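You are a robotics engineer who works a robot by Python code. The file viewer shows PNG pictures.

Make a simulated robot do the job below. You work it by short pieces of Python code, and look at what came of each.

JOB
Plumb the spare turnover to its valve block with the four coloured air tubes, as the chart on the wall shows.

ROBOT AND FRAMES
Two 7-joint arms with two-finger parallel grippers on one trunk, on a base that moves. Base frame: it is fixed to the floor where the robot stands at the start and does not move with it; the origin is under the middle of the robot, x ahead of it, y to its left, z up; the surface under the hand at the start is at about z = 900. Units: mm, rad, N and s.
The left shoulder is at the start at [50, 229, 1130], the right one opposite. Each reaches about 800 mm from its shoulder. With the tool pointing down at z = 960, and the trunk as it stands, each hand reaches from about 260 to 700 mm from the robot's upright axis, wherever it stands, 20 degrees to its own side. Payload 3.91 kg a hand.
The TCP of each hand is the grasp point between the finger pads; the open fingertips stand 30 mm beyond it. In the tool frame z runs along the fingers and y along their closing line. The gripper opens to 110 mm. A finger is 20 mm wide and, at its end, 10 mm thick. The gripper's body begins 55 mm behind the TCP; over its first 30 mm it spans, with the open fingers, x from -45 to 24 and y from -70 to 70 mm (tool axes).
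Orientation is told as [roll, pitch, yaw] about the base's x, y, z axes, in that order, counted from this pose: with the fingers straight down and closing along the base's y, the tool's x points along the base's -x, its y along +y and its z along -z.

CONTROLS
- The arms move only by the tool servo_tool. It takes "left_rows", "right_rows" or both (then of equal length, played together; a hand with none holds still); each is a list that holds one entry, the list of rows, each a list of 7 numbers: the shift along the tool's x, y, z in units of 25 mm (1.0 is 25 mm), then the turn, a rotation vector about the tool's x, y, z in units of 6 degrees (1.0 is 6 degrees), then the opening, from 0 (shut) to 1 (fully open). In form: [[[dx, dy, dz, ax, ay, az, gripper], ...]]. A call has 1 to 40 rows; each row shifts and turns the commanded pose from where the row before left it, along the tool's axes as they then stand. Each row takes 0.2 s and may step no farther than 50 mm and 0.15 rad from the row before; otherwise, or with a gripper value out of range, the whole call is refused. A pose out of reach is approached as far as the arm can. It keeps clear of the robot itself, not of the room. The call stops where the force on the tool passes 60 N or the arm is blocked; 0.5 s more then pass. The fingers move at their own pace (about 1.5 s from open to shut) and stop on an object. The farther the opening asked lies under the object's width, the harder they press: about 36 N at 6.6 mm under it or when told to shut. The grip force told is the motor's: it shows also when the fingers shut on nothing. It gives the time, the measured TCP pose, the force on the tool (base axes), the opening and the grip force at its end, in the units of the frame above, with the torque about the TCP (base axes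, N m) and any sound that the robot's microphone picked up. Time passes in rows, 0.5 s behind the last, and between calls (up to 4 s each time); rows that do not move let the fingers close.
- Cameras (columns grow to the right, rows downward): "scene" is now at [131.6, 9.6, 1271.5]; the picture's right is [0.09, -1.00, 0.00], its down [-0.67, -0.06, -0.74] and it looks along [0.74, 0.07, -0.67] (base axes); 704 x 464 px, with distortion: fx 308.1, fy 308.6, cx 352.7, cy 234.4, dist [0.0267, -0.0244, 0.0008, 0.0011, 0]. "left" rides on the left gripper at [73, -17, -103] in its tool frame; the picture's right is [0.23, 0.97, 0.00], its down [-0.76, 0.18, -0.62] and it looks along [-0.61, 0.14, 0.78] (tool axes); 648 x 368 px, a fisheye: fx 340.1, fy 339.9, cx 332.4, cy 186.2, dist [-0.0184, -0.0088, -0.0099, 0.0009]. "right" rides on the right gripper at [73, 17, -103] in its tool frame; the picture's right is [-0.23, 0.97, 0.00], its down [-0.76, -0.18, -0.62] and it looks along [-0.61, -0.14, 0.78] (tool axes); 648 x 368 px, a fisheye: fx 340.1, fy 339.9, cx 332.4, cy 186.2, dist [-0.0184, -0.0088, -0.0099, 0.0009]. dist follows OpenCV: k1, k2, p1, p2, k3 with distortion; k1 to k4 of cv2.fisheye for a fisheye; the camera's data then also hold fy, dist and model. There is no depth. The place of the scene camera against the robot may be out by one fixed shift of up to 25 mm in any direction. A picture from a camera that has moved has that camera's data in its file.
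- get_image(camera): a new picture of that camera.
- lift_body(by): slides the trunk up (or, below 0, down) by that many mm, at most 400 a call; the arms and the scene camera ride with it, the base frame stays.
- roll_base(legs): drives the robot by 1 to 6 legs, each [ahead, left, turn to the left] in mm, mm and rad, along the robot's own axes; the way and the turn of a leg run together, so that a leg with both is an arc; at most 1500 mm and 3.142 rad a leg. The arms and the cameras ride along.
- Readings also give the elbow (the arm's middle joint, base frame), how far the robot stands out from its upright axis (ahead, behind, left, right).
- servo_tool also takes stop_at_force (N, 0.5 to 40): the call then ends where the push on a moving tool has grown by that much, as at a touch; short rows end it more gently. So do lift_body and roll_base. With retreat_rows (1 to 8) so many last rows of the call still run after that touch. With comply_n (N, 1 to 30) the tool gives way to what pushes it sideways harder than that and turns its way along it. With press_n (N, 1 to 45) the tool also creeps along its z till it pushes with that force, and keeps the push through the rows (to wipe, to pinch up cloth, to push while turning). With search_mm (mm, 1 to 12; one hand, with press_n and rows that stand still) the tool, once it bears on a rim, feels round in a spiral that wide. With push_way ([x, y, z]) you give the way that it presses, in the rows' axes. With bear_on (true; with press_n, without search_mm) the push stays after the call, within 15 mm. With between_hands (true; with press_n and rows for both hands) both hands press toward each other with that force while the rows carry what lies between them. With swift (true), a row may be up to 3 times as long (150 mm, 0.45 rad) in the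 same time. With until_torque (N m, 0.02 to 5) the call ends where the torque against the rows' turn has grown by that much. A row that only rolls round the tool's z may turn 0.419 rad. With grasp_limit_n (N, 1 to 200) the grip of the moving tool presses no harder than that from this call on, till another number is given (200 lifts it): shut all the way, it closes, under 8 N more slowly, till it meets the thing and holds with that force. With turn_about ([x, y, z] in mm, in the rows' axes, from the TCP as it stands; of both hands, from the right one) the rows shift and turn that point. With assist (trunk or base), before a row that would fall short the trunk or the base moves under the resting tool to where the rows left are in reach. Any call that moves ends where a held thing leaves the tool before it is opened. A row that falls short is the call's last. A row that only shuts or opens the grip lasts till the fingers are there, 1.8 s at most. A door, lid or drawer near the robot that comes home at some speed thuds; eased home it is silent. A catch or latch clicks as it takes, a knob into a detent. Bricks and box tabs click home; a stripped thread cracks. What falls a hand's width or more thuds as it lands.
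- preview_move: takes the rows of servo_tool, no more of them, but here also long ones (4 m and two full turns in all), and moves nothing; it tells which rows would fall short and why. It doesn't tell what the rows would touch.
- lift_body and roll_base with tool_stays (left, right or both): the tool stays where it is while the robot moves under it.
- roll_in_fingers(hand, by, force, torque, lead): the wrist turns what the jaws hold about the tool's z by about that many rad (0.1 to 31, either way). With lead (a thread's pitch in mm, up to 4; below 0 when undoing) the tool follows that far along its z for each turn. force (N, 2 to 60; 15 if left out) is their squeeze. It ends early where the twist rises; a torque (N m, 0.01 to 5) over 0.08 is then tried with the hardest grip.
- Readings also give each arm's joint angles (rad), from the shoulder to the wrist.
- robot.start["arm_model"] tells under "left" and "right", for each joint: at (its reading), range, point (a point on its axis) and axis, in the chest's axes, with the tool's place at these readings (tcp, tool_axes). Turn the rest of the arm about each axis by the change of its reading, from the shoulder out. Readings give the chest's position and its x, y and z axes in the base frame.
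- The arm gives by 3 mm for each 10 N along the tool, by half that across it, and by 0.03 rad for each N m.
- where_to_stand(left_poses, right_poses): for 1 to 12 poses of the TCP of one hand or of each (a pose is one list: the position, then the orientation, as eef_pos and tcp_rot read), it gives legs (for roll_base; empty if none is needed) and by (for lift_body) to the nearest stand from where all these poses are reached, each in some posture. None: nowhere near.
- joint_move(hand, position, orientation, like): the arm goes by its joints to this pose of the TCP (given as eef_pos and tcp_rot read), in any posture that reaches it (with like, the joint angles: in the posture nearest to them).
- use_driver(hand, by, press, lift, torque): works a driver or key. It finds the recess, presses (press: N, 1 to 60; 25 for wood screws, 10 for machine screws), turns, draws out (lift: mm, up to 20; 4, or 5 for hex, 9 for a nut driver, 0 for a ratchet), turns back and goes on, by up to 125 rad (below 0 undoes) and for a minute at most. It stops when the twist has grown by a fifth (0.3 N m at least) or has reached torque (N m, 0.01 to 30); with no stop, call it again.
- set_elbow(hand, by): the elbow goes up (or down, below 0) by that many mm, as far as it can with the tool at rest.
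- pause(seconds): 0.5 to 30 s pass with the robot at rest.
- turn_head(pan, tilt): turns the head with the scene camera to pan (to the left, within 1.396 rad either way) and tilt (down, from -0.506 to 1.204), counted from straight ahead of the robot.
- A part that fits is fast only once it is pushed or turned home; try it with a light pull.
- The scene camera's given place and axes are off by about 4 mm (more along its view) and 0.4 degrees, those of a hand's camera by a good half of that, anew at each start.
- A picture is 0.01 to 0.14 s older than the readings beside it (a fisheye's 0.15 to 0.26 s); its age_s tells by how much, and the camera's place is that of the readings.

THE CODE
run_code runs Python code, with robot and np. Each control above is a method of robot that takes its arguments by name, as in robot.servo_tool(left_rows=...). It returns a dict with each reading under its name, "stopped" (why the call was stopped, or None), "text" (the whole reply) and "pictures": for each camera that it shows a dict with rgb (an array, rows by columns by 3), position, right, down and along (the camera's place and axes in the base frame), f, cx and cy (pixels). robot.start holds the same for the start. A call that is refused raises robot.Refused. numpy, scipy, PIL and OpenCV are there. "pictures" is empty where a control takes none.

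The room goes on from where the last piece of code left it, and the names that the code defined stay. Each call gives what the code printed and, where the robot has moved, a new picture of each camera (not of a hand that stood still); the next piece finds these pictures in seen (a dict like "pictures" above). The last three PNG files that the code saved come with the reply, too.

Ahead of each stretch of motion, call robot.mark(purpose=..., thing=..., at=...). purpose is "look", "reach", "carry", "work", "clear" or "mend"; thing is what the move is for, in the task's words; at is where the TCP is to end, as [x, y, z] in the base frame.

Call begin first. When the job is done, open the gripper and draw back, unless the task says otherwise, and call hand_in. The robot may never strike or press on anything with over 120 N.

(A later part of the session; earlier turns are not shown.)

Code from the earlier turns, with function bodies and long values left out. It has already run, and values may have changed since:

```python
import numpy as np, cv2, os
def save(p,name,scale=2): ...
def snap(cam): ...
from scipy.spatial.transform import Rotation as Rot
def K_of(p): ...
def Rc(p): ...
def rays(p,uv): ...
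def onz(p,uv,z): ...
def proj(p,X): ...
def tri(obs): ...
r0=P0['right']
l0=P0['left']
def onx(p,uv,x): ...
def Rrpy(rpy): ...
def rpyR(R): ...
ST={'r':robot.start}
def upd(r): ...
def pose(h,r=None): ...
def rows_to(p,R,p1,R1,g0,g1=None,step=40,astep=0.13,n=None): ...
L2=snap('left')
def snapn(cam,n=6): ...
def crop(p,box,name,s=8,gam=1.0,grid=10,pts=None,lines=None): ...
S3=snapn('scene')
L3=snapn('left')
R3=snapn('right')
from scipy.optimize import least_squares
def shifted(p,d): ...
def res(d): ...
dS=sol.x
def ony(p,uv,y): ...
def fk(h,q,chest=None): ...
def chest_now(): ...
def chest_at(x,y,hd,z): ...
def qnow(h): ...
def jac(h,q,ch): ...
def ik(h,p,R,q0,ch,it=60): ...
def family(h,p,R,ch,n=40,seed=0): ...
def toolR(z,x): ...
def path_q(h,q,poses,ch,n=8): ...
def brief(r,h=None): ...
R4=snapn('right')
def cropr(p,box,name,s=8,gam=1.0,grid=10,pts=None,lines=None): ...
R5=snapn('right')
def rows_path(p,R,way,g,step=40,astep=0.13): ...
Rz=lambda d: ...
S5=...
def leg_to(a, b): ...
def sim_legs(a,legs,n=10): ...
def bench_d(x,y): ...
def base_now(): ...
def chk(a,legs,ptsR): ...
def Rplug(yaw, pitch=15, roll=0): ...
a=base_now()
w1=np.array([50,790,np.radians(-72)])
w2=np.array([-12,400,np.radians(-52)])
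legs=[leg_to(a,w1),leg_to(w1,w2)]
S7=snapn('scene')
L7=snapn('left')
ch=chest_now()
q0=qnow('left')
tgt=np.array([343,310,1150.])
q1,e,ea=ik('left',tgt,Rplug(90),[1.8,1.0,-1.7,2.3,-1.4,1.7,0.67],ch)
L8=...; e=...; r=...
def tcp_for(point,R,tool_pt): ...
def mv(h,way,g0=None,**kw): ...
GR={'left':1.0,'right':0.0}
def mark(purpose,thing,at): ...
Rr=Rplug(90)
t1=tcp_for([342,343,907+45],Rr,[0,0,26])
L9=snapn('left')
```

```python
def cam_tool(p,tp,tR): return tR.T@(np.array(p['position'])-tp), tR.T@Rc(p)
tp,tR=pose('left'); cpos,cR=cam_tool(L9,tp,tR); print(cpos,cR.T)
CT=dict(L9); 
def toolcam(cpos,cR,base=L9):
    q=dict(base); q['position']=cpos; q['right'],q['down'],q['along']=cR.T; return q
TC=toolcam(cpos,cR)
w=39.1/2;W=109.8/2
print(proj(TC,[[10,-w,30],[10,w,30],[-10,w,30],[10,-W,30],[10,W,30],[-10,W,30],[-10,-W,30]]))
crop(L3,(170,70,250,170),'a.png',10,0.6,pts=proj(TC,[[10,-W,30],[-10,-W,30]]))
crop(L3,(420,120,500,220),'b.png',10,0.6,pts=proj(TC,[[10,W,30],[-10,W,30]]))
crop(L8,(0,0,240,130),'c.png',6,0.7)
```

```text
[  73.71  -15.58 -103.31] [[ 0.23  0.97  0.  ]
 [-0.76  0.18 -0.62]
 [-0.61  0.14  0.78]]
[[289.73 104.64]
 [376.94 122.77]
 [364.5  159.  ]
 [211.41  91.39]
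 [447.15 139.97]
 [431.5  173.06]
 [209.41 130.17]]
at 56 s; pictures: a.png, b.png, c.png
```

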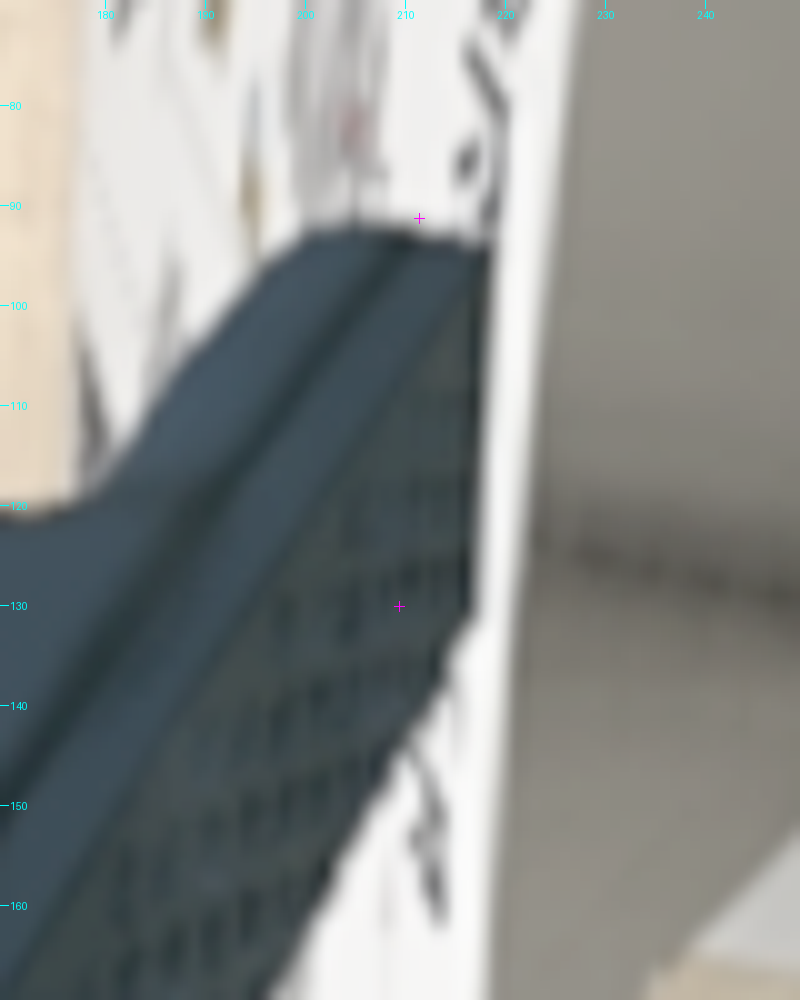

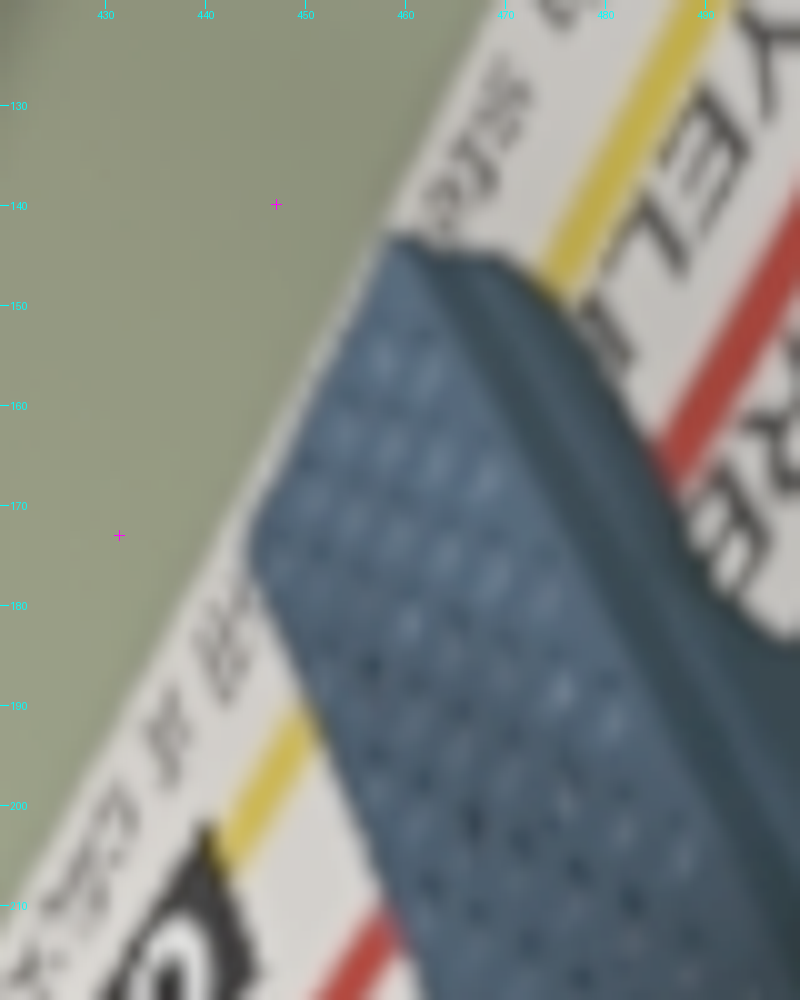

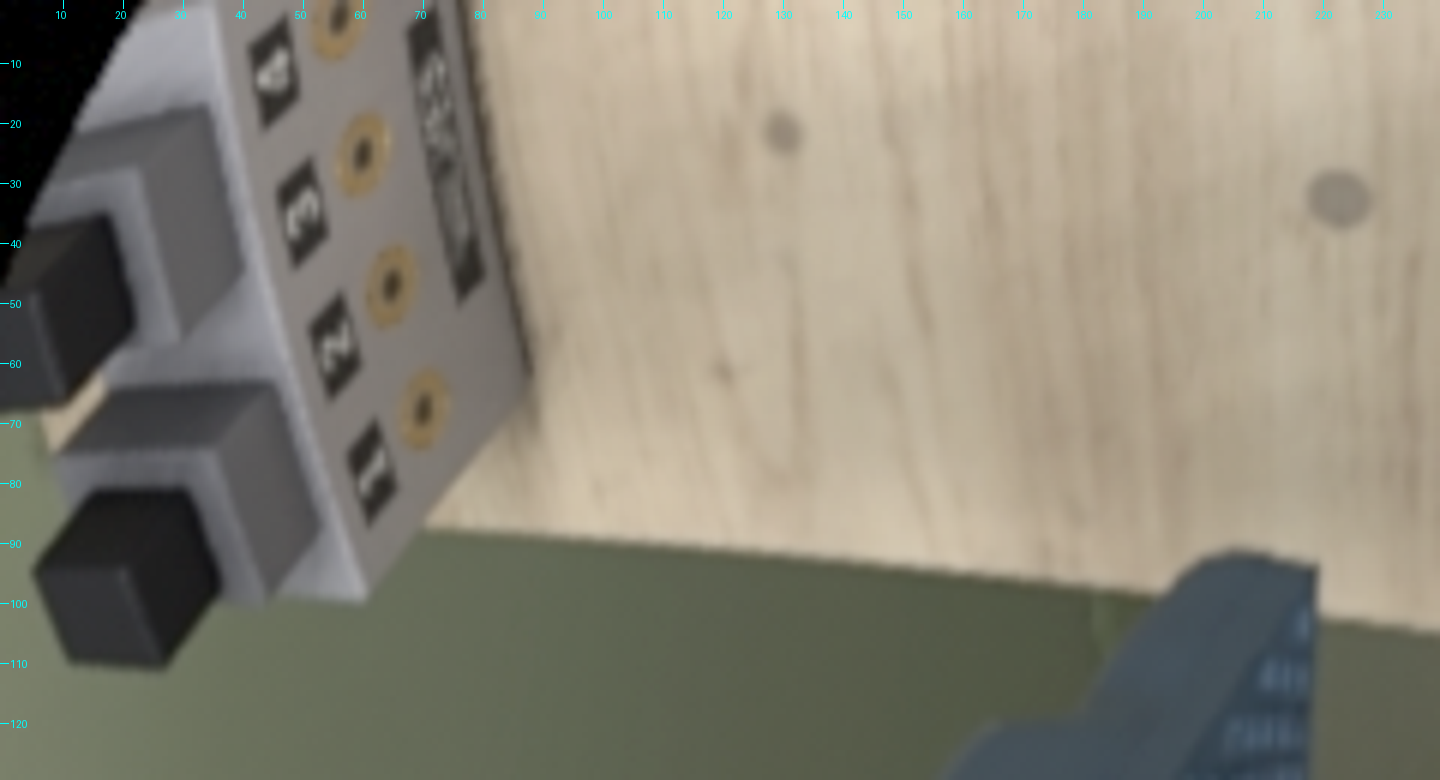

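```python
PICS={'L3':(L3,'L'),'L7':(L7,'L'),'L8':(L8,'L'),'L9':(L9,'L'),'L2':(L2,'L'),'R3':(R3,'R'),'R4':(R4,'R'),'R5':(R5,'R'),'S3':(S3,'S'),'S7':(S7,'S')}
OBS={
'v1':{'R4':(572.7,65.8),'R3':(491.7,45),'S3':(330,231.7),'L8':(70,68),'S7':(526.5/2.2-.3,481.5/2.2-.3)},
'v2':{'R4':(549.5,64.9),'R3':(492,61),'S3':(337.6,222),'L8':(64.8,47.2),'R5':(623.5,118.7),'S7':(559/2.2-.3,475/2.2-.3)},
'v3':{'R4':(530.6,64.5),'S3':(344.8,212.4),'L8':(60,25.2),'R5':(593.3,110.5),'S7':(591/2.2-.3,469/2.2-.3)},
'v4':{'R4':(514.5,64.4),'S3':(351.7,203),'L8':(56,2.7),'R5':(568,104),'S7':(623/2.2-.3,463/2.2-.3)},
'k1':{'L8':(222.7,32.7),'L9':(164.5,113.5),'S3':(938.5/2.2-.3,597/2.2-.3),'S7':(589.5/2.2-.3,662/2.2-.3)},
'k2':{'L8':(130,21.8),'L9':(46,92.5),'S3':(820/2.2-.3,543/2.2-.3),'S7':(519/2.2-.3,556/2.2-.3)},
'kback':{'S3':(272.5,224.3),'R3':(542.5,35),'L2':(384.5,160.3)},
'corner':{'L8':(336,120),'L9':(338.8,222),'S3':(1092/2.2,782/2.2),'R3':(303,26)},
'vb_ftn':{'S3':(322.5,228.3),'R3':(499,38),'R4':(579.5,120),'L8':(60.3,99.3)},
'vb_ftf':{'S3':(356.3,185.3),'L3':(305.5,45),'R4':(494,96.5)},
'to_btn':{'S3':(345.5,154.5),'L3':(337.5,106.5),'S7':(317.7,169.5),'L2':(283,126.5),'L7':(455,74)},
'to_btf':{'L3':(325,150),'S7':(348.7,164.7),'L2':(234,118.5),'L7':(414,102.5)},
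'to_ftn':{'L3':(293.5,96.5),'S7':(324.3,186),'R4':(469.3,98.5)},
'yel':{'R3':(537.5,75),'L3':(394.5,36),'L2':(342.5,147.5),'L7':(507.5,57.5)},
'blu':{'S3':(305.5,171.3),'R3':(549.8,112.5),'L3':(401.5,96),'L2':(285.7,158),'S7':(306.7,173.3),'L7':(474,103.5)},
}
TIP=[([10,-W,30],(218.9,93.6)),([-10,-W,30],(217,131.3)),([10,W,30],(458.3,142.8)),([-10,W,30],(444.3,174)),([10,-w,30],(298.8,107.3)),([10,w,30],(390,126)),([-10,w,30],(377.5,161))]
NOMP=np.array([73.4,-17,-103.4]); NOMR=cam_tool(l0,*pose('left',robot.start))[1]
print(cam_tool(l0,*pose('left',robot.start)))
def corr(p,c):
    R=Rc(p); q=dict(p); q['position']=np.array(p['position'])+R@c[:3]
    R2=R@Rot.from_rotvec(c[3:]/1000).as_matrix(); q['right'],q['down'],q['along']=R2.T; return q
def run_ba(PICS,OBS,TIP,ztab=('k1','k2','kback','corner'),verbose=True):
    pn=list(PICS);ln=list(OBS)
    X0=np.array([tri([(PICS[k][0],uv) for k,uv in OBS[l].items()])[0] for l in ln])
    def unpack(x): return {'L':x[0:6],'R':x[6:12],'S':x[12:18]},x[18:18+6*len(pn)].reshape(-1,6),x[18+6*len(pn):-1].reshape(-1,3),x[-1]
    def f(x):
        m,e,X,zt=unpack(x); out=[]
        for i,k in enumerate(pn):
            p,c=PICS[k]; q=corr(corr(p,m[c]),e[i]); idx=[j for j,l in enumerate(ln) if k in OBS[l]]
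            if idx: out+=list(((proj(q,X[idx])-np.array([OBS[ln[j]][k] for j in idx]))/0.6).ravel())
        q=corr(toolcam(NOMP,NOMR),m['L'])
        out+=list(((proj(q,[a for a,b in TIP])-np.array([b for a,b in TIP]))/1.0).ravel())
        for c in 'LR': out+=list(m[c][:3]/2.5)+list(m[c][3:]/4.5)
        out+=list(m['S'][:3]/15)+list(m['S'][3:]/7)
        for i,k in enumerate(pn):
            s=3 if PICS[k][1]=='S' else 1
            out+=list(e[i,:3]/(0.6*s))+list(e[i,3:]/2.0)
        out+=[(X[ln.index(l),2]-zt)/0.3 for l in ztab if l in ln]
        return np.array(out)
    x0=np.r_[np.zeros(18+6*len(pn)),X0.ravel(),900]
    s=least_squares(f,x0,loss='soft_l1'); m,e,X,zt=unpack(s.x)
    if verbose:
        print('cost',s.cost,len(s.fun),'table',zt); print(m)
        for l,x in zip(ln,X): print(l,x)
    return m,dict(zip(pn,e)),dict(zip(ln,X)),zt
MNT,EP,LM,ZT=run_ba(PICS,OBS,TIP)
print(EP)
TCc=corr(toolcam(NOMP,NOMR),MNT['L']); print(proj(TCc,[a for a,b in TIP])-np.array([b for a,b in TIP]))
```

```text
(array([  73.62,  -17.13, -103.5 ]), array([[ 0.23, -0.76, -0.61],
       [ 0.97,  0.18,  0.14],
       [ 0.  , -0.62,  0.78]]))
cost 97.85719285251218 226 table 896.2381358805203
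{'L': array([-4.04, -1.98,  2.54, -0.08,  1.53,  9.34]), 'R': array([ 3.68, -2.43, -2.39, -0.25, -0.18, -3.04]), 'S': array([9.25, 8.7 , 4.59, 2.33, 6.6 , 5.09])}
v1 [657.43 434.29 942.79]
v2 [657.55 402.43 942.6 ]
v3 [657.58 370.59 942.63]
v4 [657.46 338.69 942.65]
k1 [459.3  403.54 896.32]
k2 [580.7  395.51 896.25]
kback [807.61 438.54 896.25]
corner [308.38 508.53 896.13]
vb_ftn [658.83 458.26 977.05]
vb_ftf [658.62 315.22 976.45]
to_btn [725.36 237.68 985.75]
to_btf [725.76 160.61 986.92]
to_ftn [660.34 237.76 984.94]
yel [791.15 348.63 907.25]
blu [838.02 249.9  905.51]
{'L3': array([ 0.13, -0.24, -0.07,  1.74,  1.  ,  0.25]), 'L7': array([-0.19,  0.05,  0.01, -0.08, -0.71, -0.28]), 'L8': array([ 0.66, -0.05,  0.09, -0.6 ,  1.55, 16.1 ]), 'L9': array([-1.57,  0.24, -0.62, -0.29, -6.73, -1.33]), 'L2': array([ 0.23,  0.07,  0.11, -0.37,  1.53, -0.12]), 'R3': array([-0.14,  0.15, -0.01, -0.73, -1.07, -0.65]), 'R4': array([ 0.76, -0.51, -0.5 ,  1.26,  3.69, -0.06]), 'R5': array([-0.22,  0.15,  0.35, -0.44, -0.94,  0.18]), 'S3': array([ 1.71, -2.34,  2.22,  1.26,  1.53,  0.49]), 'S7': array([-1.45,  2.94, -1.99, -0.99, -0.9 , -0.14])}
[[ 0.75 -0.34]
 [ 0.3   1.66]
 [ 0.4  -0.8 ]
 [-1.81  1.19]
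 [ 1.77 -0.54]
 [-1.01 -1.  ]
 [-1.7   0.57]]
at 56 s; pictures: none, as the robot has not moved
```

```python
L9b=snapn('left'); print(L9['position'],L9b['position'],L9['age_s'],L9b['age_s']); print(Rot.from_matrix(Rc(L9).T@Rc(L9b)).as_rotvec()*1000)
def refine_blob(p,uv,r=7,dark=True):
    g=cv2.cvtColor(p['rgb'],cv2.COLOR_RGB2GRAY).astype(float); u,v=uv
    for _ in range(4):
        iu,iv=int(round(u)),int(round(v)); x0,y0=max(iu-r,0),max(iv-r,0); sub=g[y0:iv+r+1,x0:iu+r+1]
        lo,hi=sub.min(),np.median(sub); wgt=np.clip((lo+0.6*(hi-lo))-sub,0,None)
        yy,xx=np.mgrid[:sub.shape[0],:sub.shape[1]]; u=(wgt*xx).sum()/wgt.sum()+x0; v=(wgt*yy).sum()/wgt.sum()+y0
    return (u,v)
for p in (L9,L9b): print(refine_blob(p,(164.5,113.5),12),refine_blob(p,(46,92.5),7))
r=upd(robot.pause(seconds=0.5)); brief(r,'left')
L9c=snapn('left'); print(L9c['position'],Rot.from_matrix(Rc(L9).T@Rc(L9c)).as_rotvec()*1000,refine_blob(L9c,(164.5,113.5),12),refine_blob(L9c,(46,92.5),7))
print(cam_tool(L9c,*pose('left'))[0])
```

```text
[ 357.6  235.9 1061.6] [ 357.6  235.9 1061.6] 0.16 0.16
[0. 0. 0.]
(np.float64(164.09334889148192), np.float64(113.30797355114741)) (np.float64(45.87005649717514), np.float64(92.6580790960452))
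(np.float64(164.0870636550308), np.float64(113.31014373716633)) (np.float64(45.86752426088919), np.float64(92.67975626269465))
left pos [342.2, 334.3, 981.8] rot [0.0, -0.264, 1.569] F [-0.1, 0.6, 0.0] T [0.02, 0.03, 0.02] w 39.1 gf 0.0
   q [1.504, 0.96, -1.957, 2.323, -1.731, 1.482, 0.709] elbow [522.2, 506.1, 1259.1]
t 56.2 stopped None | robot x, y, heading: [-1.9, 400.4, -0.896] | stands out: [517.0, 295.0, 538.0, 524.0] | chest position: [0.8, 399.4, 1277.2]
[ 358.3  234.6 1063.4] [0.84 0.83 0.89] (np.float64(163.89756567847675), np.float64(113.45384429983129)) (np.float64(45.80039787798408), np.float64(92.69805481874448))
[  74.92  -16.28 -104.78]
at 56 s; pictures: scene
```

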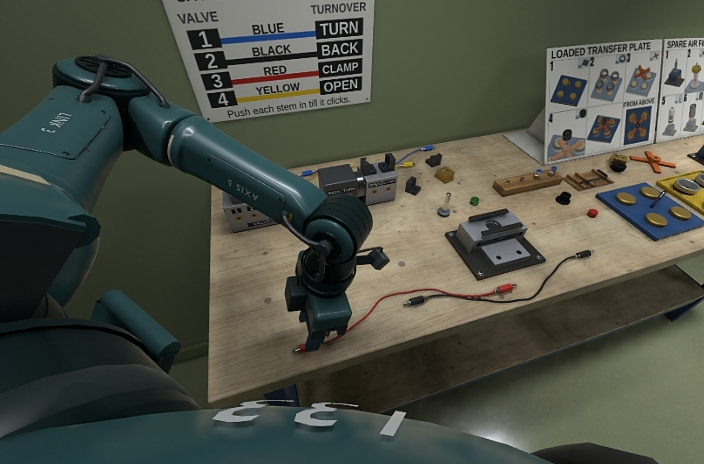

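```python
NOM={'L':(NOMP,NOMR),'R':(np.array([73.4,17,-103.4]),cam_tool(r0,*pose('right',robot.start))[1])}
def with_pose(p,c,tp,tR):
    q=dict(p); q['tp']=np.array(tp,float); q['tR']=tR; q['c']=c
    q['position']=q['tp']+tR@NOM[c][0]; q['right'],q['down'],q['along']=(tR@NOM[c][1]).T; return q
for k,tp,rp in [('L2',[539.9,272.7,1339.4],[0.001,-0.002,0.001]),('L3',[684.8,369.3,1340.3],[0.001,-0.005,-1.541]),('L7',[552.2,149.9,1339.1],[0.003,-0.003,-0.894]),('L8',[344.4,310.8,1149.9],[0.003,-0.261,1.574]),('L9',[342.2,334.3,981.5],[0,-0.265,1.569]),('R3',[370.6,549.7,1431.7],[0.001,0.001,-1.54]),('R4',[527.9,506.4,1044.6],[-1.043,-0.952,-0.627]),('R5',[509.3,428.8,1022.5],[-1.034,-0.949,-0.63])]:
    p,c=PICS[k]; PICS[k]=(with_pose(p,c,tp,Rrpy(rp)),c)
LOOSE={'L8':8}
def run_ba(PICS,OBS,TIP,ztab=('k1','k2','kback','corner'),verbose=True,zprior=None):
    pn=list(PICS);ln=[l for l in OBS if len(OBS[l])>1]
    X0=np.array([tri([(PICS[k][0],uv) for k,uv in OBS[l].items()])[0] for l in ln])
    IDX={k:[j for j,l in enumerate(ln) if k in OBS[l]] for k in pn}
    def unpack(x): return {'L':x[0:6],'R':x[6:12],'S':x[12:18]},x[18:18+6*len(pn)].reshape(-1,6),x[18+6*len(pn):-1].reshape(-1,3),x[-1]
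    def f(x):
        m,e,X,zt=unpack(x); out=[]
        for i,k in enumerate(pn):
            p,c=PICS[k]; q=corr(corr(p,m[c]),e[i]); idx=IDX[k]
            if idx: out+=list(((proj(q,X[idx])-np.array([OBS[ln[j]][k] for j in idx]))/0.6).ravel())
        q=corr(toolcam(NOMP,NOMR),m['L'])
        out+=list(((proj(q,[a for a,b in TIP])-np.array([b for a,b in TIP]))/1.2).ravel())
        for c in 'LR': out+=list(m[c][:3]/2.5)+list(m[c][3:]/4.5)
        out+=list(m['S'][:3]/15)+list(m['S'][3:]/7)
        for i,k in enumerate(pn):
            s=6 if PICS[k][1]=='S' else 1
            out+=list(e[i,:3]/(0.5*s*LOOSE.get(k,1)**.5))+list(e[i,3:]/(1.5*LOOSE.get(k,1)))
        out+=[(X[ln.index(l),2]-zt)/0.3 for l in ztab if l in ln]
        if zprior: out.append((zt-zprior)/0.3)
        return np.array(out)
    x0=np.r_[np.zeros(18+6*len(pn)),X0.ravel(),900]
    s=least_squares(f,x0,loss='soft_l1'); m,e,X,zt=unpack(s.x)
    if verbose:
        print('cost',s.cost,len(s.fun),'table',zt); print(m)
        for l,x in zip(ln,X): print(l,x)
    return m,dict(zip(pn,e)),dict(zip(ln,X)),zt
OBS['k1']['L9']=(164.0,113.4);OBS['k2']['L9']=(45.8,92.7)
MNT,EP,LM,ZT=run_ba(PICS,OBS,TIP)
for k,v in EP.items(): print(k,v)
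TCc=corr(toolcam(NOMP,NOMR),MNT['L']); print(TCc['position'],(proj(TCc,[a for a,b in TIP])-np.array([b for a,b in TIP])).ravel())
q=corr(PICS['L9'][0],MNT['L'])
print('plug axis',onz(q,[(330,117.5),(349.5,52)],ZT+7),'top flat',onz(q,[(333.5,106.5),(344.3,68.5)],ZT+13.7),'corners',onz(q,[(322.3,95.5),(347,101),(331.3,63),(356.8,68)],ZT+7))
```

```text
cost 82.10951506839514 226 table 897.5577621858877
{'L': array([-3.54, -1.71,  2.04,  1.12, -1.43,  6.15]), 'R': array([ 2.84, -1.85, -0.98, -4.2 ,  0.76, -0.27]), 'S': array([8.89, 9.09, 3.67, 3.22, 8.72, 4.01])}
v1 [655.52 434.16 943.4 ]
v2 [655.58 402.3  943.4 ]
v3 [655.62 370.5  943.55]
v4 [655.47 338.68 943.69]
k1 [458.04 403.41 897.65]
k2 [578.84 395.86 897.62]
kback [804.84 438.02 897.54]
corner [307.11 507.86 897.41]
vb_ftn [657.11 457.93 977.38]
vb_ftf [656.89 314.88 977.54]
to_btn [723.98 237.5  986.7 ]
to_btf [724.51 160.54 988.45]
to_ftn [658.61 237.44 986.47]
yel [789.34 348.32 907.43]
blu [836.19 249.81 906.44]
L3 [ 0.02 -0.32 -0.09  2.57  0.21  0.12]
L7 [-0.22  0.02  0.04 -0.04 -0.92 -0.33]
L8 [ 1.05  0.13 -0.61 -0.36  4.94 22.04]
L9 [-0.31  0.07 -0.23 -0.3  -1.05  0.21]
L2 [ 0.29  0.14  0.06 -0.82  2.63  0.06]
R3 [-0.05  0.19 -0.   -1.03 -0.36  0.08]
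R4 [ 0.23 -0.34 -0.18  0.7   0.83 -0.15]
R5 [-0.09  0.05  0.13 -0.13 -0.3   0.04]
S3 [ 3.15 -2.9   3.95  0.46  0.48  0.26]
S7 [-2.38  3.98 -3.38 -0.32 -0.21 -0.09]
[  72.64  -20.46 -100.74] [ 1.33 -0.51  0.82  1.31  0.16 -0.51 -2.04  1.4   1.94 -0.56 -1.16 -0.85 -1.83  0.6 ]
plug axis [[342.67 375.66 904.56]
 [342.71 327.43 904.56]] top flat [[343.38 360.93 911.26]
 [343.67 334.07 911.26]] corners [[350.58 359.99 904.56]
 [335.86 360.28 904.56]
 [350.35 336.68 904.56]
 [336.43 336.3  904.56]]
at 56 s; pictures: none, as the robot has not moved
```

```python
def shot(h='left',n=5):
    p=snapn(h,n); tp,tR=pose(h); return with_pose(p,h[0].upper(),tp,tR)
def cc(p): return corr(p,MNT[p['c']])
def tiplow(h='left'):
    p,R=pose(h); w_=ST['r'][h+'_grip_width']/2
    return min((p+R@np.array([a,b,30.]))[2] for a in(-10,10) for b in(-w_-6,w_+6))
Rr=Rplug(90)
tg=tcp_for([342.9,346,898+6.8],Rr,[0,0,26.7])
mark('reach','red air tube',tg)
mv('left',[(tg+[0,0,8],Rr,0.28,20)])
r=mv('left',[(tg+[0,0,-4],Rr,0.28,1.5)],stop_at_force=3)
print('tip z',tiplow())
La=shot(); crop(La,(250,50,430,230),'a.png',6,0.8)
```

```text
left pos [341.0, 341.3, 935.5] rot [0.0, -0.268, 1.57] F [-0.7, -0.5, -0.3] T [0.02, 0.01, 0.01] w 31.3 gf 0.0
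   q [1.395, 0.939, -2.012, 2.262, -1.864, 1.405, 0.709] elbow [516.5, 501.5, 1235.3]
t 57.1 stopped None | left joints allow a turn about the tool's z of: [3.84, -2.269] | robot x, y, heading: [-1.9, 400.4, -0.896] | stands out: [517.0, 295.0, 535.0, 524.0] | chest position: [0.9, 399.4, 1277.3]
left pos [343.2, 339.2, 931.2] rot [0.001, -0.257, 1.57] F [0.1, 0.6, 0.0] T [-0.02, 0.0, 0.02] w 31.2 gf 0.0
   q [1.386, 0.941, -2.012, 2.251, -1.876, 1.393, 0.702] elbow [519.0, 506.4, 1233.9]
t 58.5 stopped stopped in row 4 (left hand): the force on the tool changed by as much as was asked; the commanded pose now lies on the row's line, as far along as the tool got | left joints allow a turn about the tool's z of: [3.84, -2.269] | robot x, y, heading: [-1.9, 400.4, -0.896] | stands out: [517.0, 295.0, 535.0, 524.0] | chest position: [0.8, 399.4, 1277.2] | stopped in row 4 (left hand): the force on the tool changed by as much as was asked; the commanded pose now lies on the row's line, as far along as the tool got
tip z 899.6226155315446
at 58 s; pictures: scene, left, a.png
```

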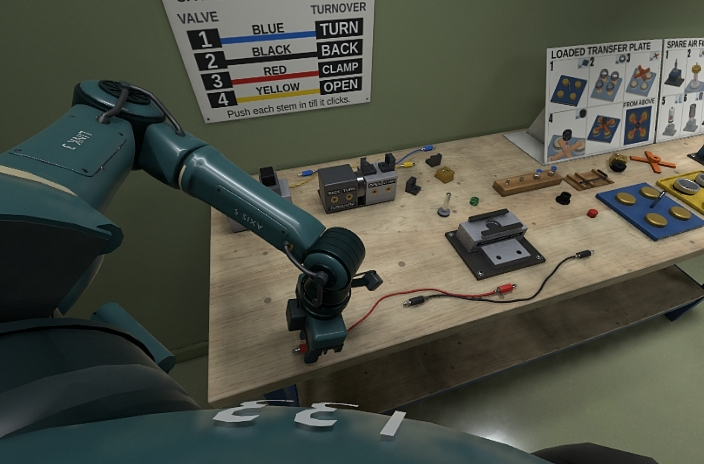

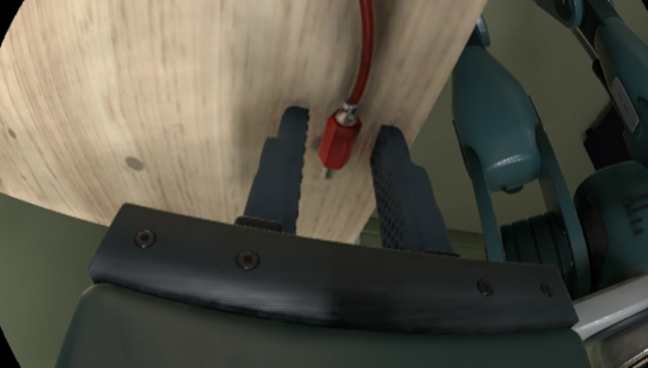

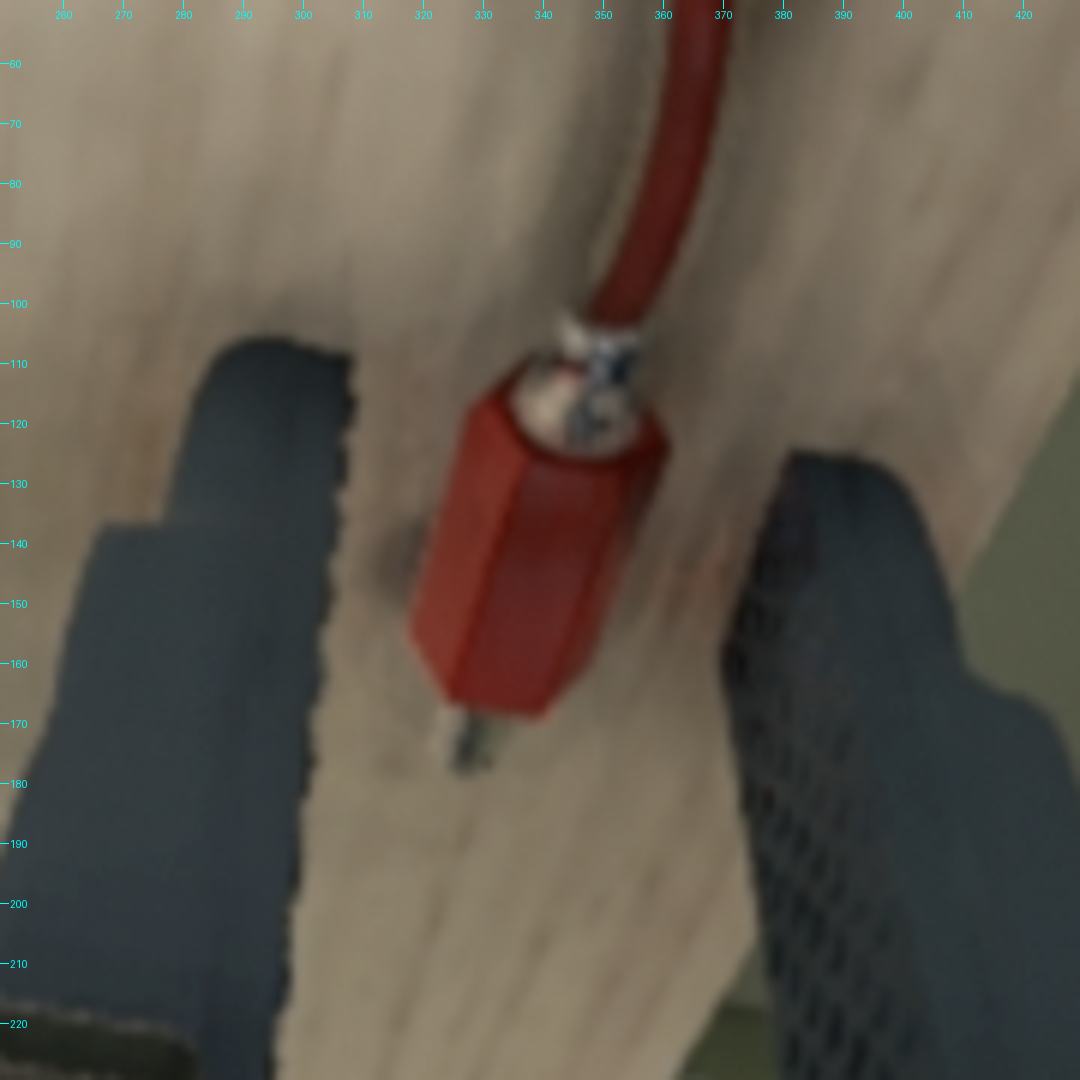

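```python
PICS['La']=(La,'L'); OBS['k1']['La']=refine_blob(La,(134,163.5),13); OBS['k2']['La']=refine_blob(La,(12,133),7)
print(OBS['k1']['La'],OBS['k2']['La'])
MNT,EP,LM,ZT=run_ba(PICS,OBS,TIP,zprior=899.7)
q=cc(La)
print('plug axis',onz(q,[(327,178),(352,104)],ZT+6.6),'top flat',onz(q,[(332.3,168),(344.7,126.5)],ZT+13),'corners',onz(q,[(317.5,155),(348,160),(327.7,117),(361.3,122.5)],ZT+6.5))
p,R=pose('left')
mark('reach','red air tube',p+[0,0,0.8])
rows=rows_to(p,R,p+[0,0.5,0.8],R,0.28,0.28,n=1)+[[0,0,0,0,0,0,0.0]]
r=upd(robot.servo_tool(left_rows=[rows])); GR['left']=0; brief(r,'left')
Lb=shot(); crop(Lb,(250,50,430,230),'a.png',6,0.8)
```

```text
(np.float64(134.35361107106817), np.float64(163.60537696410552)) (np.float64(11.683925811437405), np.float64(133.33462132921176))
cost 84.09672561985025 237 table 899.5594451814551
{'L': array([-3.57, -1.58,  1.12,  0.35, -1.87,  4.27]), 'R': array([ 1.74, -1.44,  0.36, -5.35,  2.53, -0.51]), 'S': array([10.05,  8.32,  4.63,  3.99,  8.07,  2.01])}
v1 [654.87 433.18 944.52]
v2 [654.98 401.38 944.55]
v3 [655.05 369.62 944.73]
v4 [654.92 337.85 944.9 ]
k1 [457.54 401.91 899.57]
k2 [577.96 394.61 899.6 ]
kback [803.41 437.45 899.54]
corner [307.33 506.02 899.37]
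vb_ftn [656.48 456.95 978.48]
vb_ftf [656.26 314.46 978.79]
to_btn [723.42 237.26 988.06]
to_btf [724.   160.46 989.97]
to_ftn [658.14 237.05 987.75]
yel [788.41 347.92 909.02]
blu [835.34 249.62 908.07]
plug axis [[343.38 373.77 906.16]
 [343.59 325.04 906.16]] top flat [[343.82 357.98 912.56]
 [344.65 331.84 912.56]] corners [[351.08 358.45 906.06]
 [336.74 357.9  906.06]
 [351.37 334.43 906.06]
 [337.34 333.63 906.06]]
left pos [343.7, 339.6, 931.3] rot [0.001, -0.257, 1.57] F [0.1, 0.1, -0.1] T [-0.03, -0.04, 0.04] w 13.8 gf 35.8
   q [1.386, 0.942, -2.012, 2.253, -1.876, 1.393, 0.7] elbow [519.0, 506.4, 1233.9]
t 59.3 stopped None | left joints allow a turn about the tool's z of: [3.665, -2.269] | robot x, y, heading: [-1.9, 400.4, -0.896] | stands out: [517.0, 295.0, 536.0, 524.0] | chest position: [0.8, 399.3, 1277.2]
at 59 s; pictures: scene, left, a.png
```

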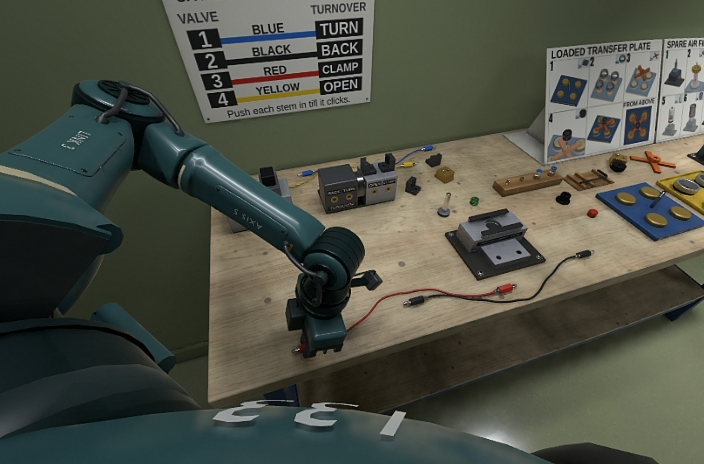

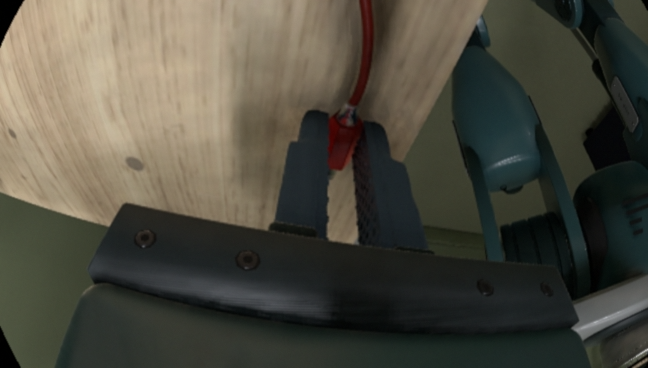

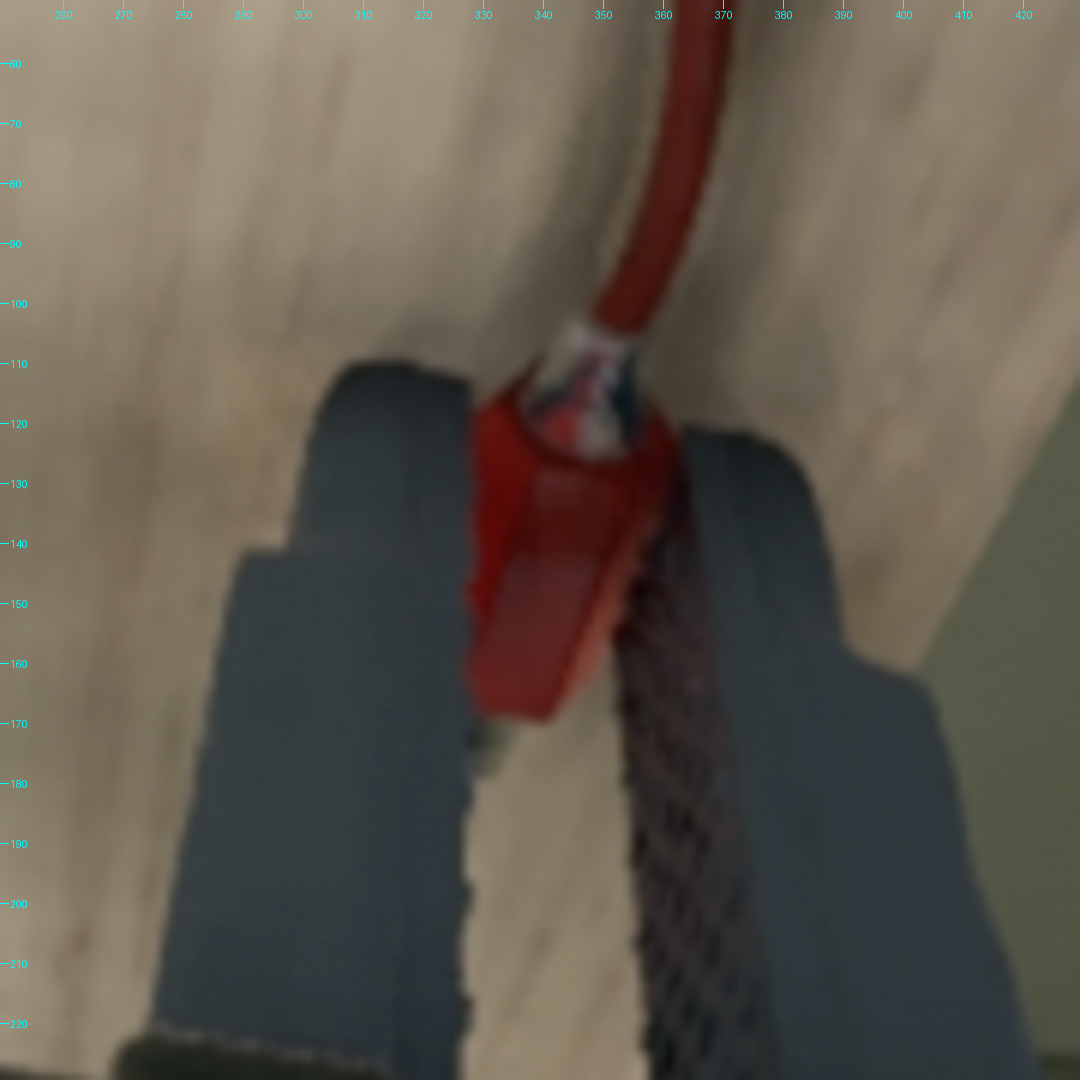

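```python
def inhand(tip,axis):
    p,R=pose('left'); return R.T@(np.array(tip,float)-p),R.T@np.array(axis,float)
TIPT,AXT=inhand([343.7,373.8,905.9],[0,1,0]); print(TIPT,AXT,proj(corr(toolcam(NOMP,NOMR),MNT['L']),[TIPT]))
p,R=pose('left')
way=[(p+[5,15,35],Rplug(90),0,20),([430,440,1060],Rplug(75),0,35),([490,500,1130],Rplug(50),0,35)]
for q,w,el in path_q('left',qnow('left'),[(np.array(w[0],float),w[1]) for w in way],chest_now()): print('  ',q,round(w,1),el.round())
mark('carry','red air tube',[490,500,1130])
mv('left',way)
S8=snapn('scene',3); crop(S8,(190,130,560,420),'a.png',4,0.8,grid=20)
```

```text
[-26.62  -0.01  33.26] [-0.97  0.    0.25] [[327.56 177.05]]
   [ 1.46  1.04 -1.99  2.35 -1.81  1.46  0.67] 0.1 [ 519.  532. 1251.]
   [ 1.74  1.6  -1.9   2.48 -1.71  1.74 -0.05] 0.0 [ 460.  689. 1273.]
   [ 1.89  1.89 -1.67  2.42 -1.69  1.95 -0.9 ] 0.0 [ 398.  750. 1251.]
left pos [487.1, 500.0, 1132.0] rot [-0.001, -0.263, 0.869] F [1.0, -0.7, -0.1] T [0.02, 0.0, -0.01] w 13.8 gf 36.2
   q [1.803, 1.894, -1.599, 2.431, -1.681, 1.923, -0.885] elbow [400.1, 750.8, 1260.4]
t 62.0 stopped None | left joints allow a turn about the tool's z of: [2.094, -3.84] | robot x, y, heading: [-1.9, 400.4, -0.896] | stands out: [517.0, 295.0, 590.0, 523.0] | chest position: [2.3, 400.0, 1277.1]
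at 62 s; pictures: scene, left, a.png
```

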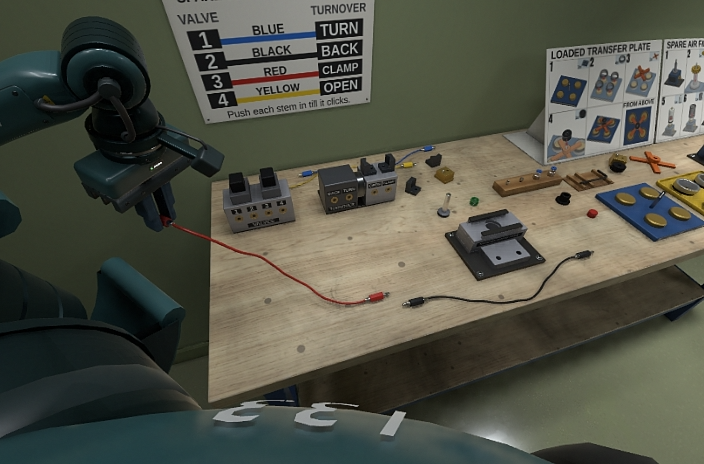

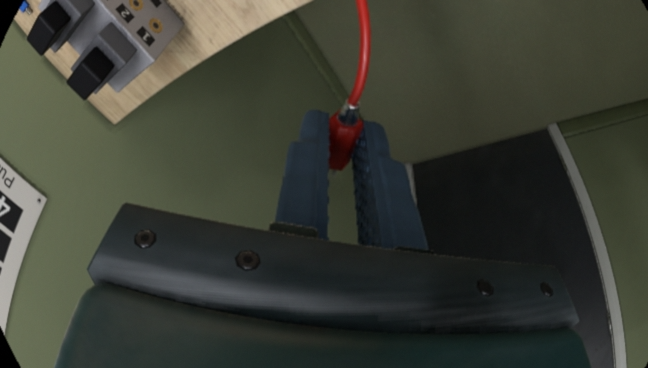

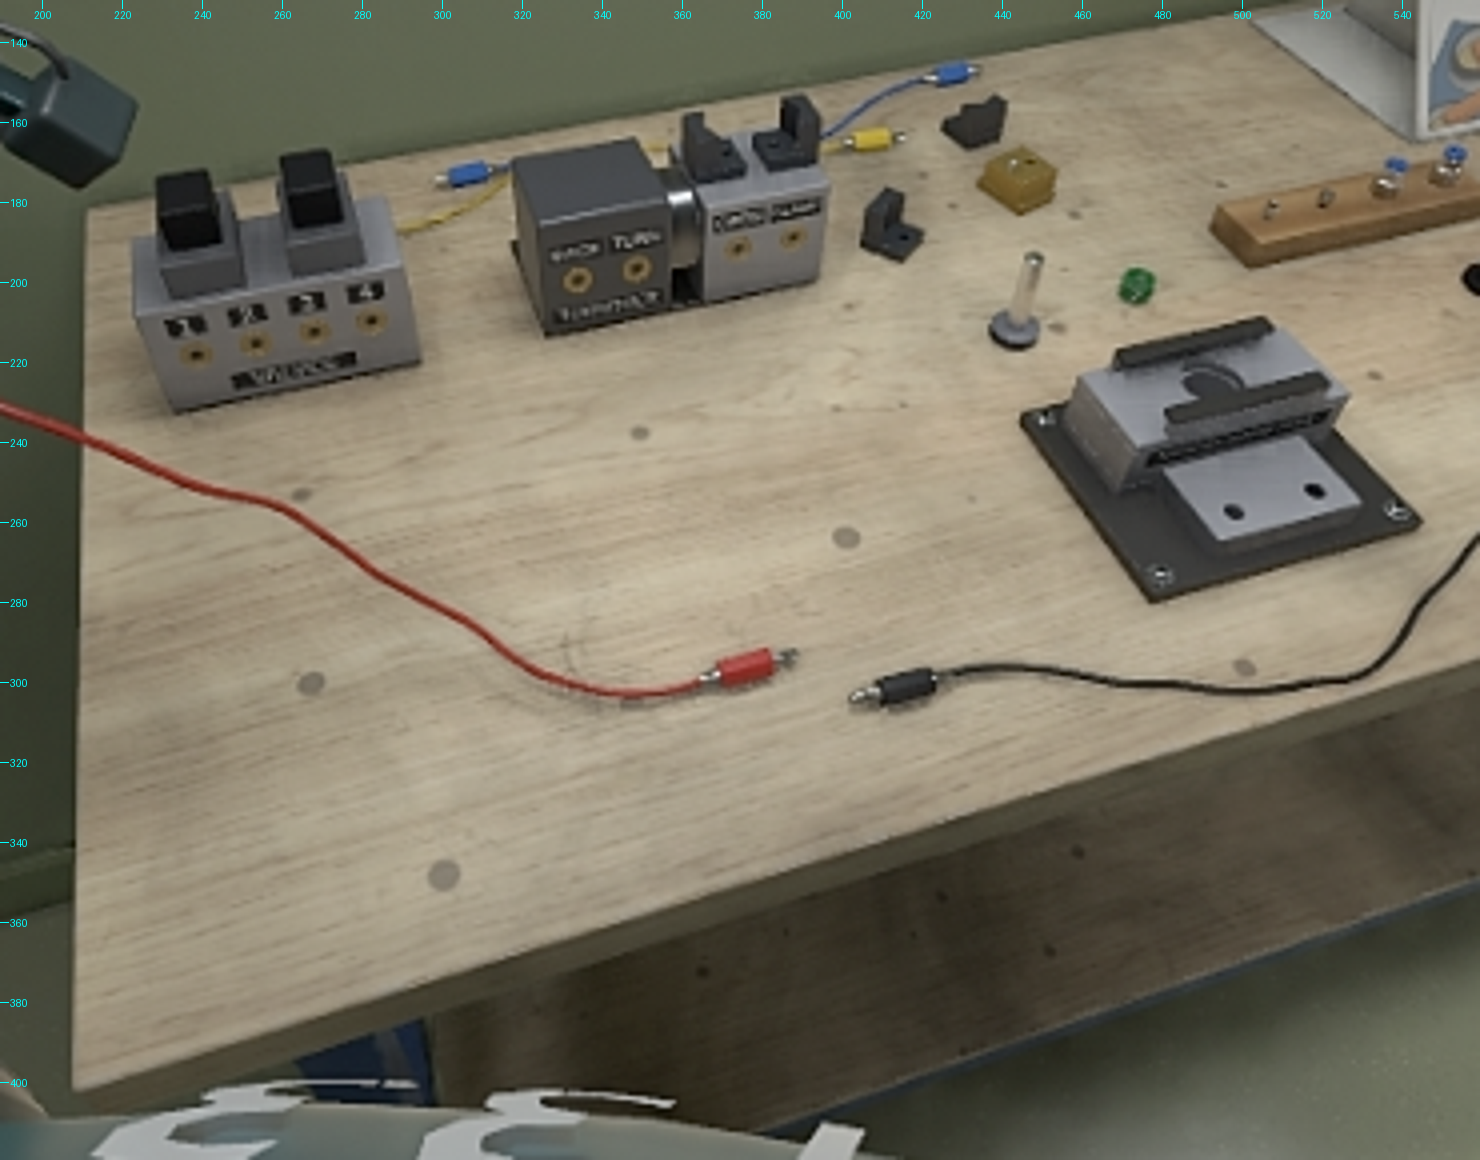

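```python
def R_for_axis(axt,roll=0,d=(1,0,0)):
    # tool orientation that turns the in-hand axis axt onto d, tool otherwise as upright as can be
    d=np.array(d,float); R=Rplug(0,15,roll); a=R@axt/np.linalg.norm(axt)
    v=np.cross(a,d); s=np.linalg.norm(v)
    return (Rot.from_rotvec(v/s*np.arctan2(s,a@d)).as_matrix() if s>1e-9 else np.eye(3))@R
def chkway(h,way,n=8):
    for q,w,el in path_q(h,qnow(h),[(np.array(w[0],float),w[1]) for w in way],chest_now(),n): print('  ',q,round(w,1),el.round())
RI=R_for_axis(AXT)
port=LM['v3'].copy()
t1=tcp_for(port+[-45,0,6],RI,TIPT); print(t1)
way=[([530,420,1040],Rplug(18),0,35),(t1,RI,0,25)]
chkway('left',way)
mark('carry','red air tube to valve port 3',t1)
mv('left',way)
Lc=shot(); save(Lc,'a.png',2.4)
```

```text
[575.85 369.64 976.13]
   [ 1.64  1.64 -1.85  2.27 -1.96  1.5  -1.26] 0.0 [ 453.  700. 1272.]
   [ 1.54  1.43 -1.94  2.   -2.02  1.21 -1.55] 0.0 [ 488.  647. 1268.]
left pos [578.8, 372.8, 974.2] rot [-0.003, -0.263, 0.003] F [0.5, -0.5, -0.7] T [0.01, 0.01, 0.01] w 13.8 gf 36.3
   q [1.403, 1.438, -1.798, 1.993, -2.039, 1.211, -1.557] elbow [484.9, 651.0, 1262.1]
t 64.3 stopped None | left joints allow a turn about the tool's z of: [1.396, -4.538] | robot x, y, heading: [-1.9, 400.4, -0.896] | stands out: [517.0, 295.0, 595.0, 524.0] | chest position: [1.6, 400.3, 1277.2]
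at 66 s; pictures: scene, left, a.png
```

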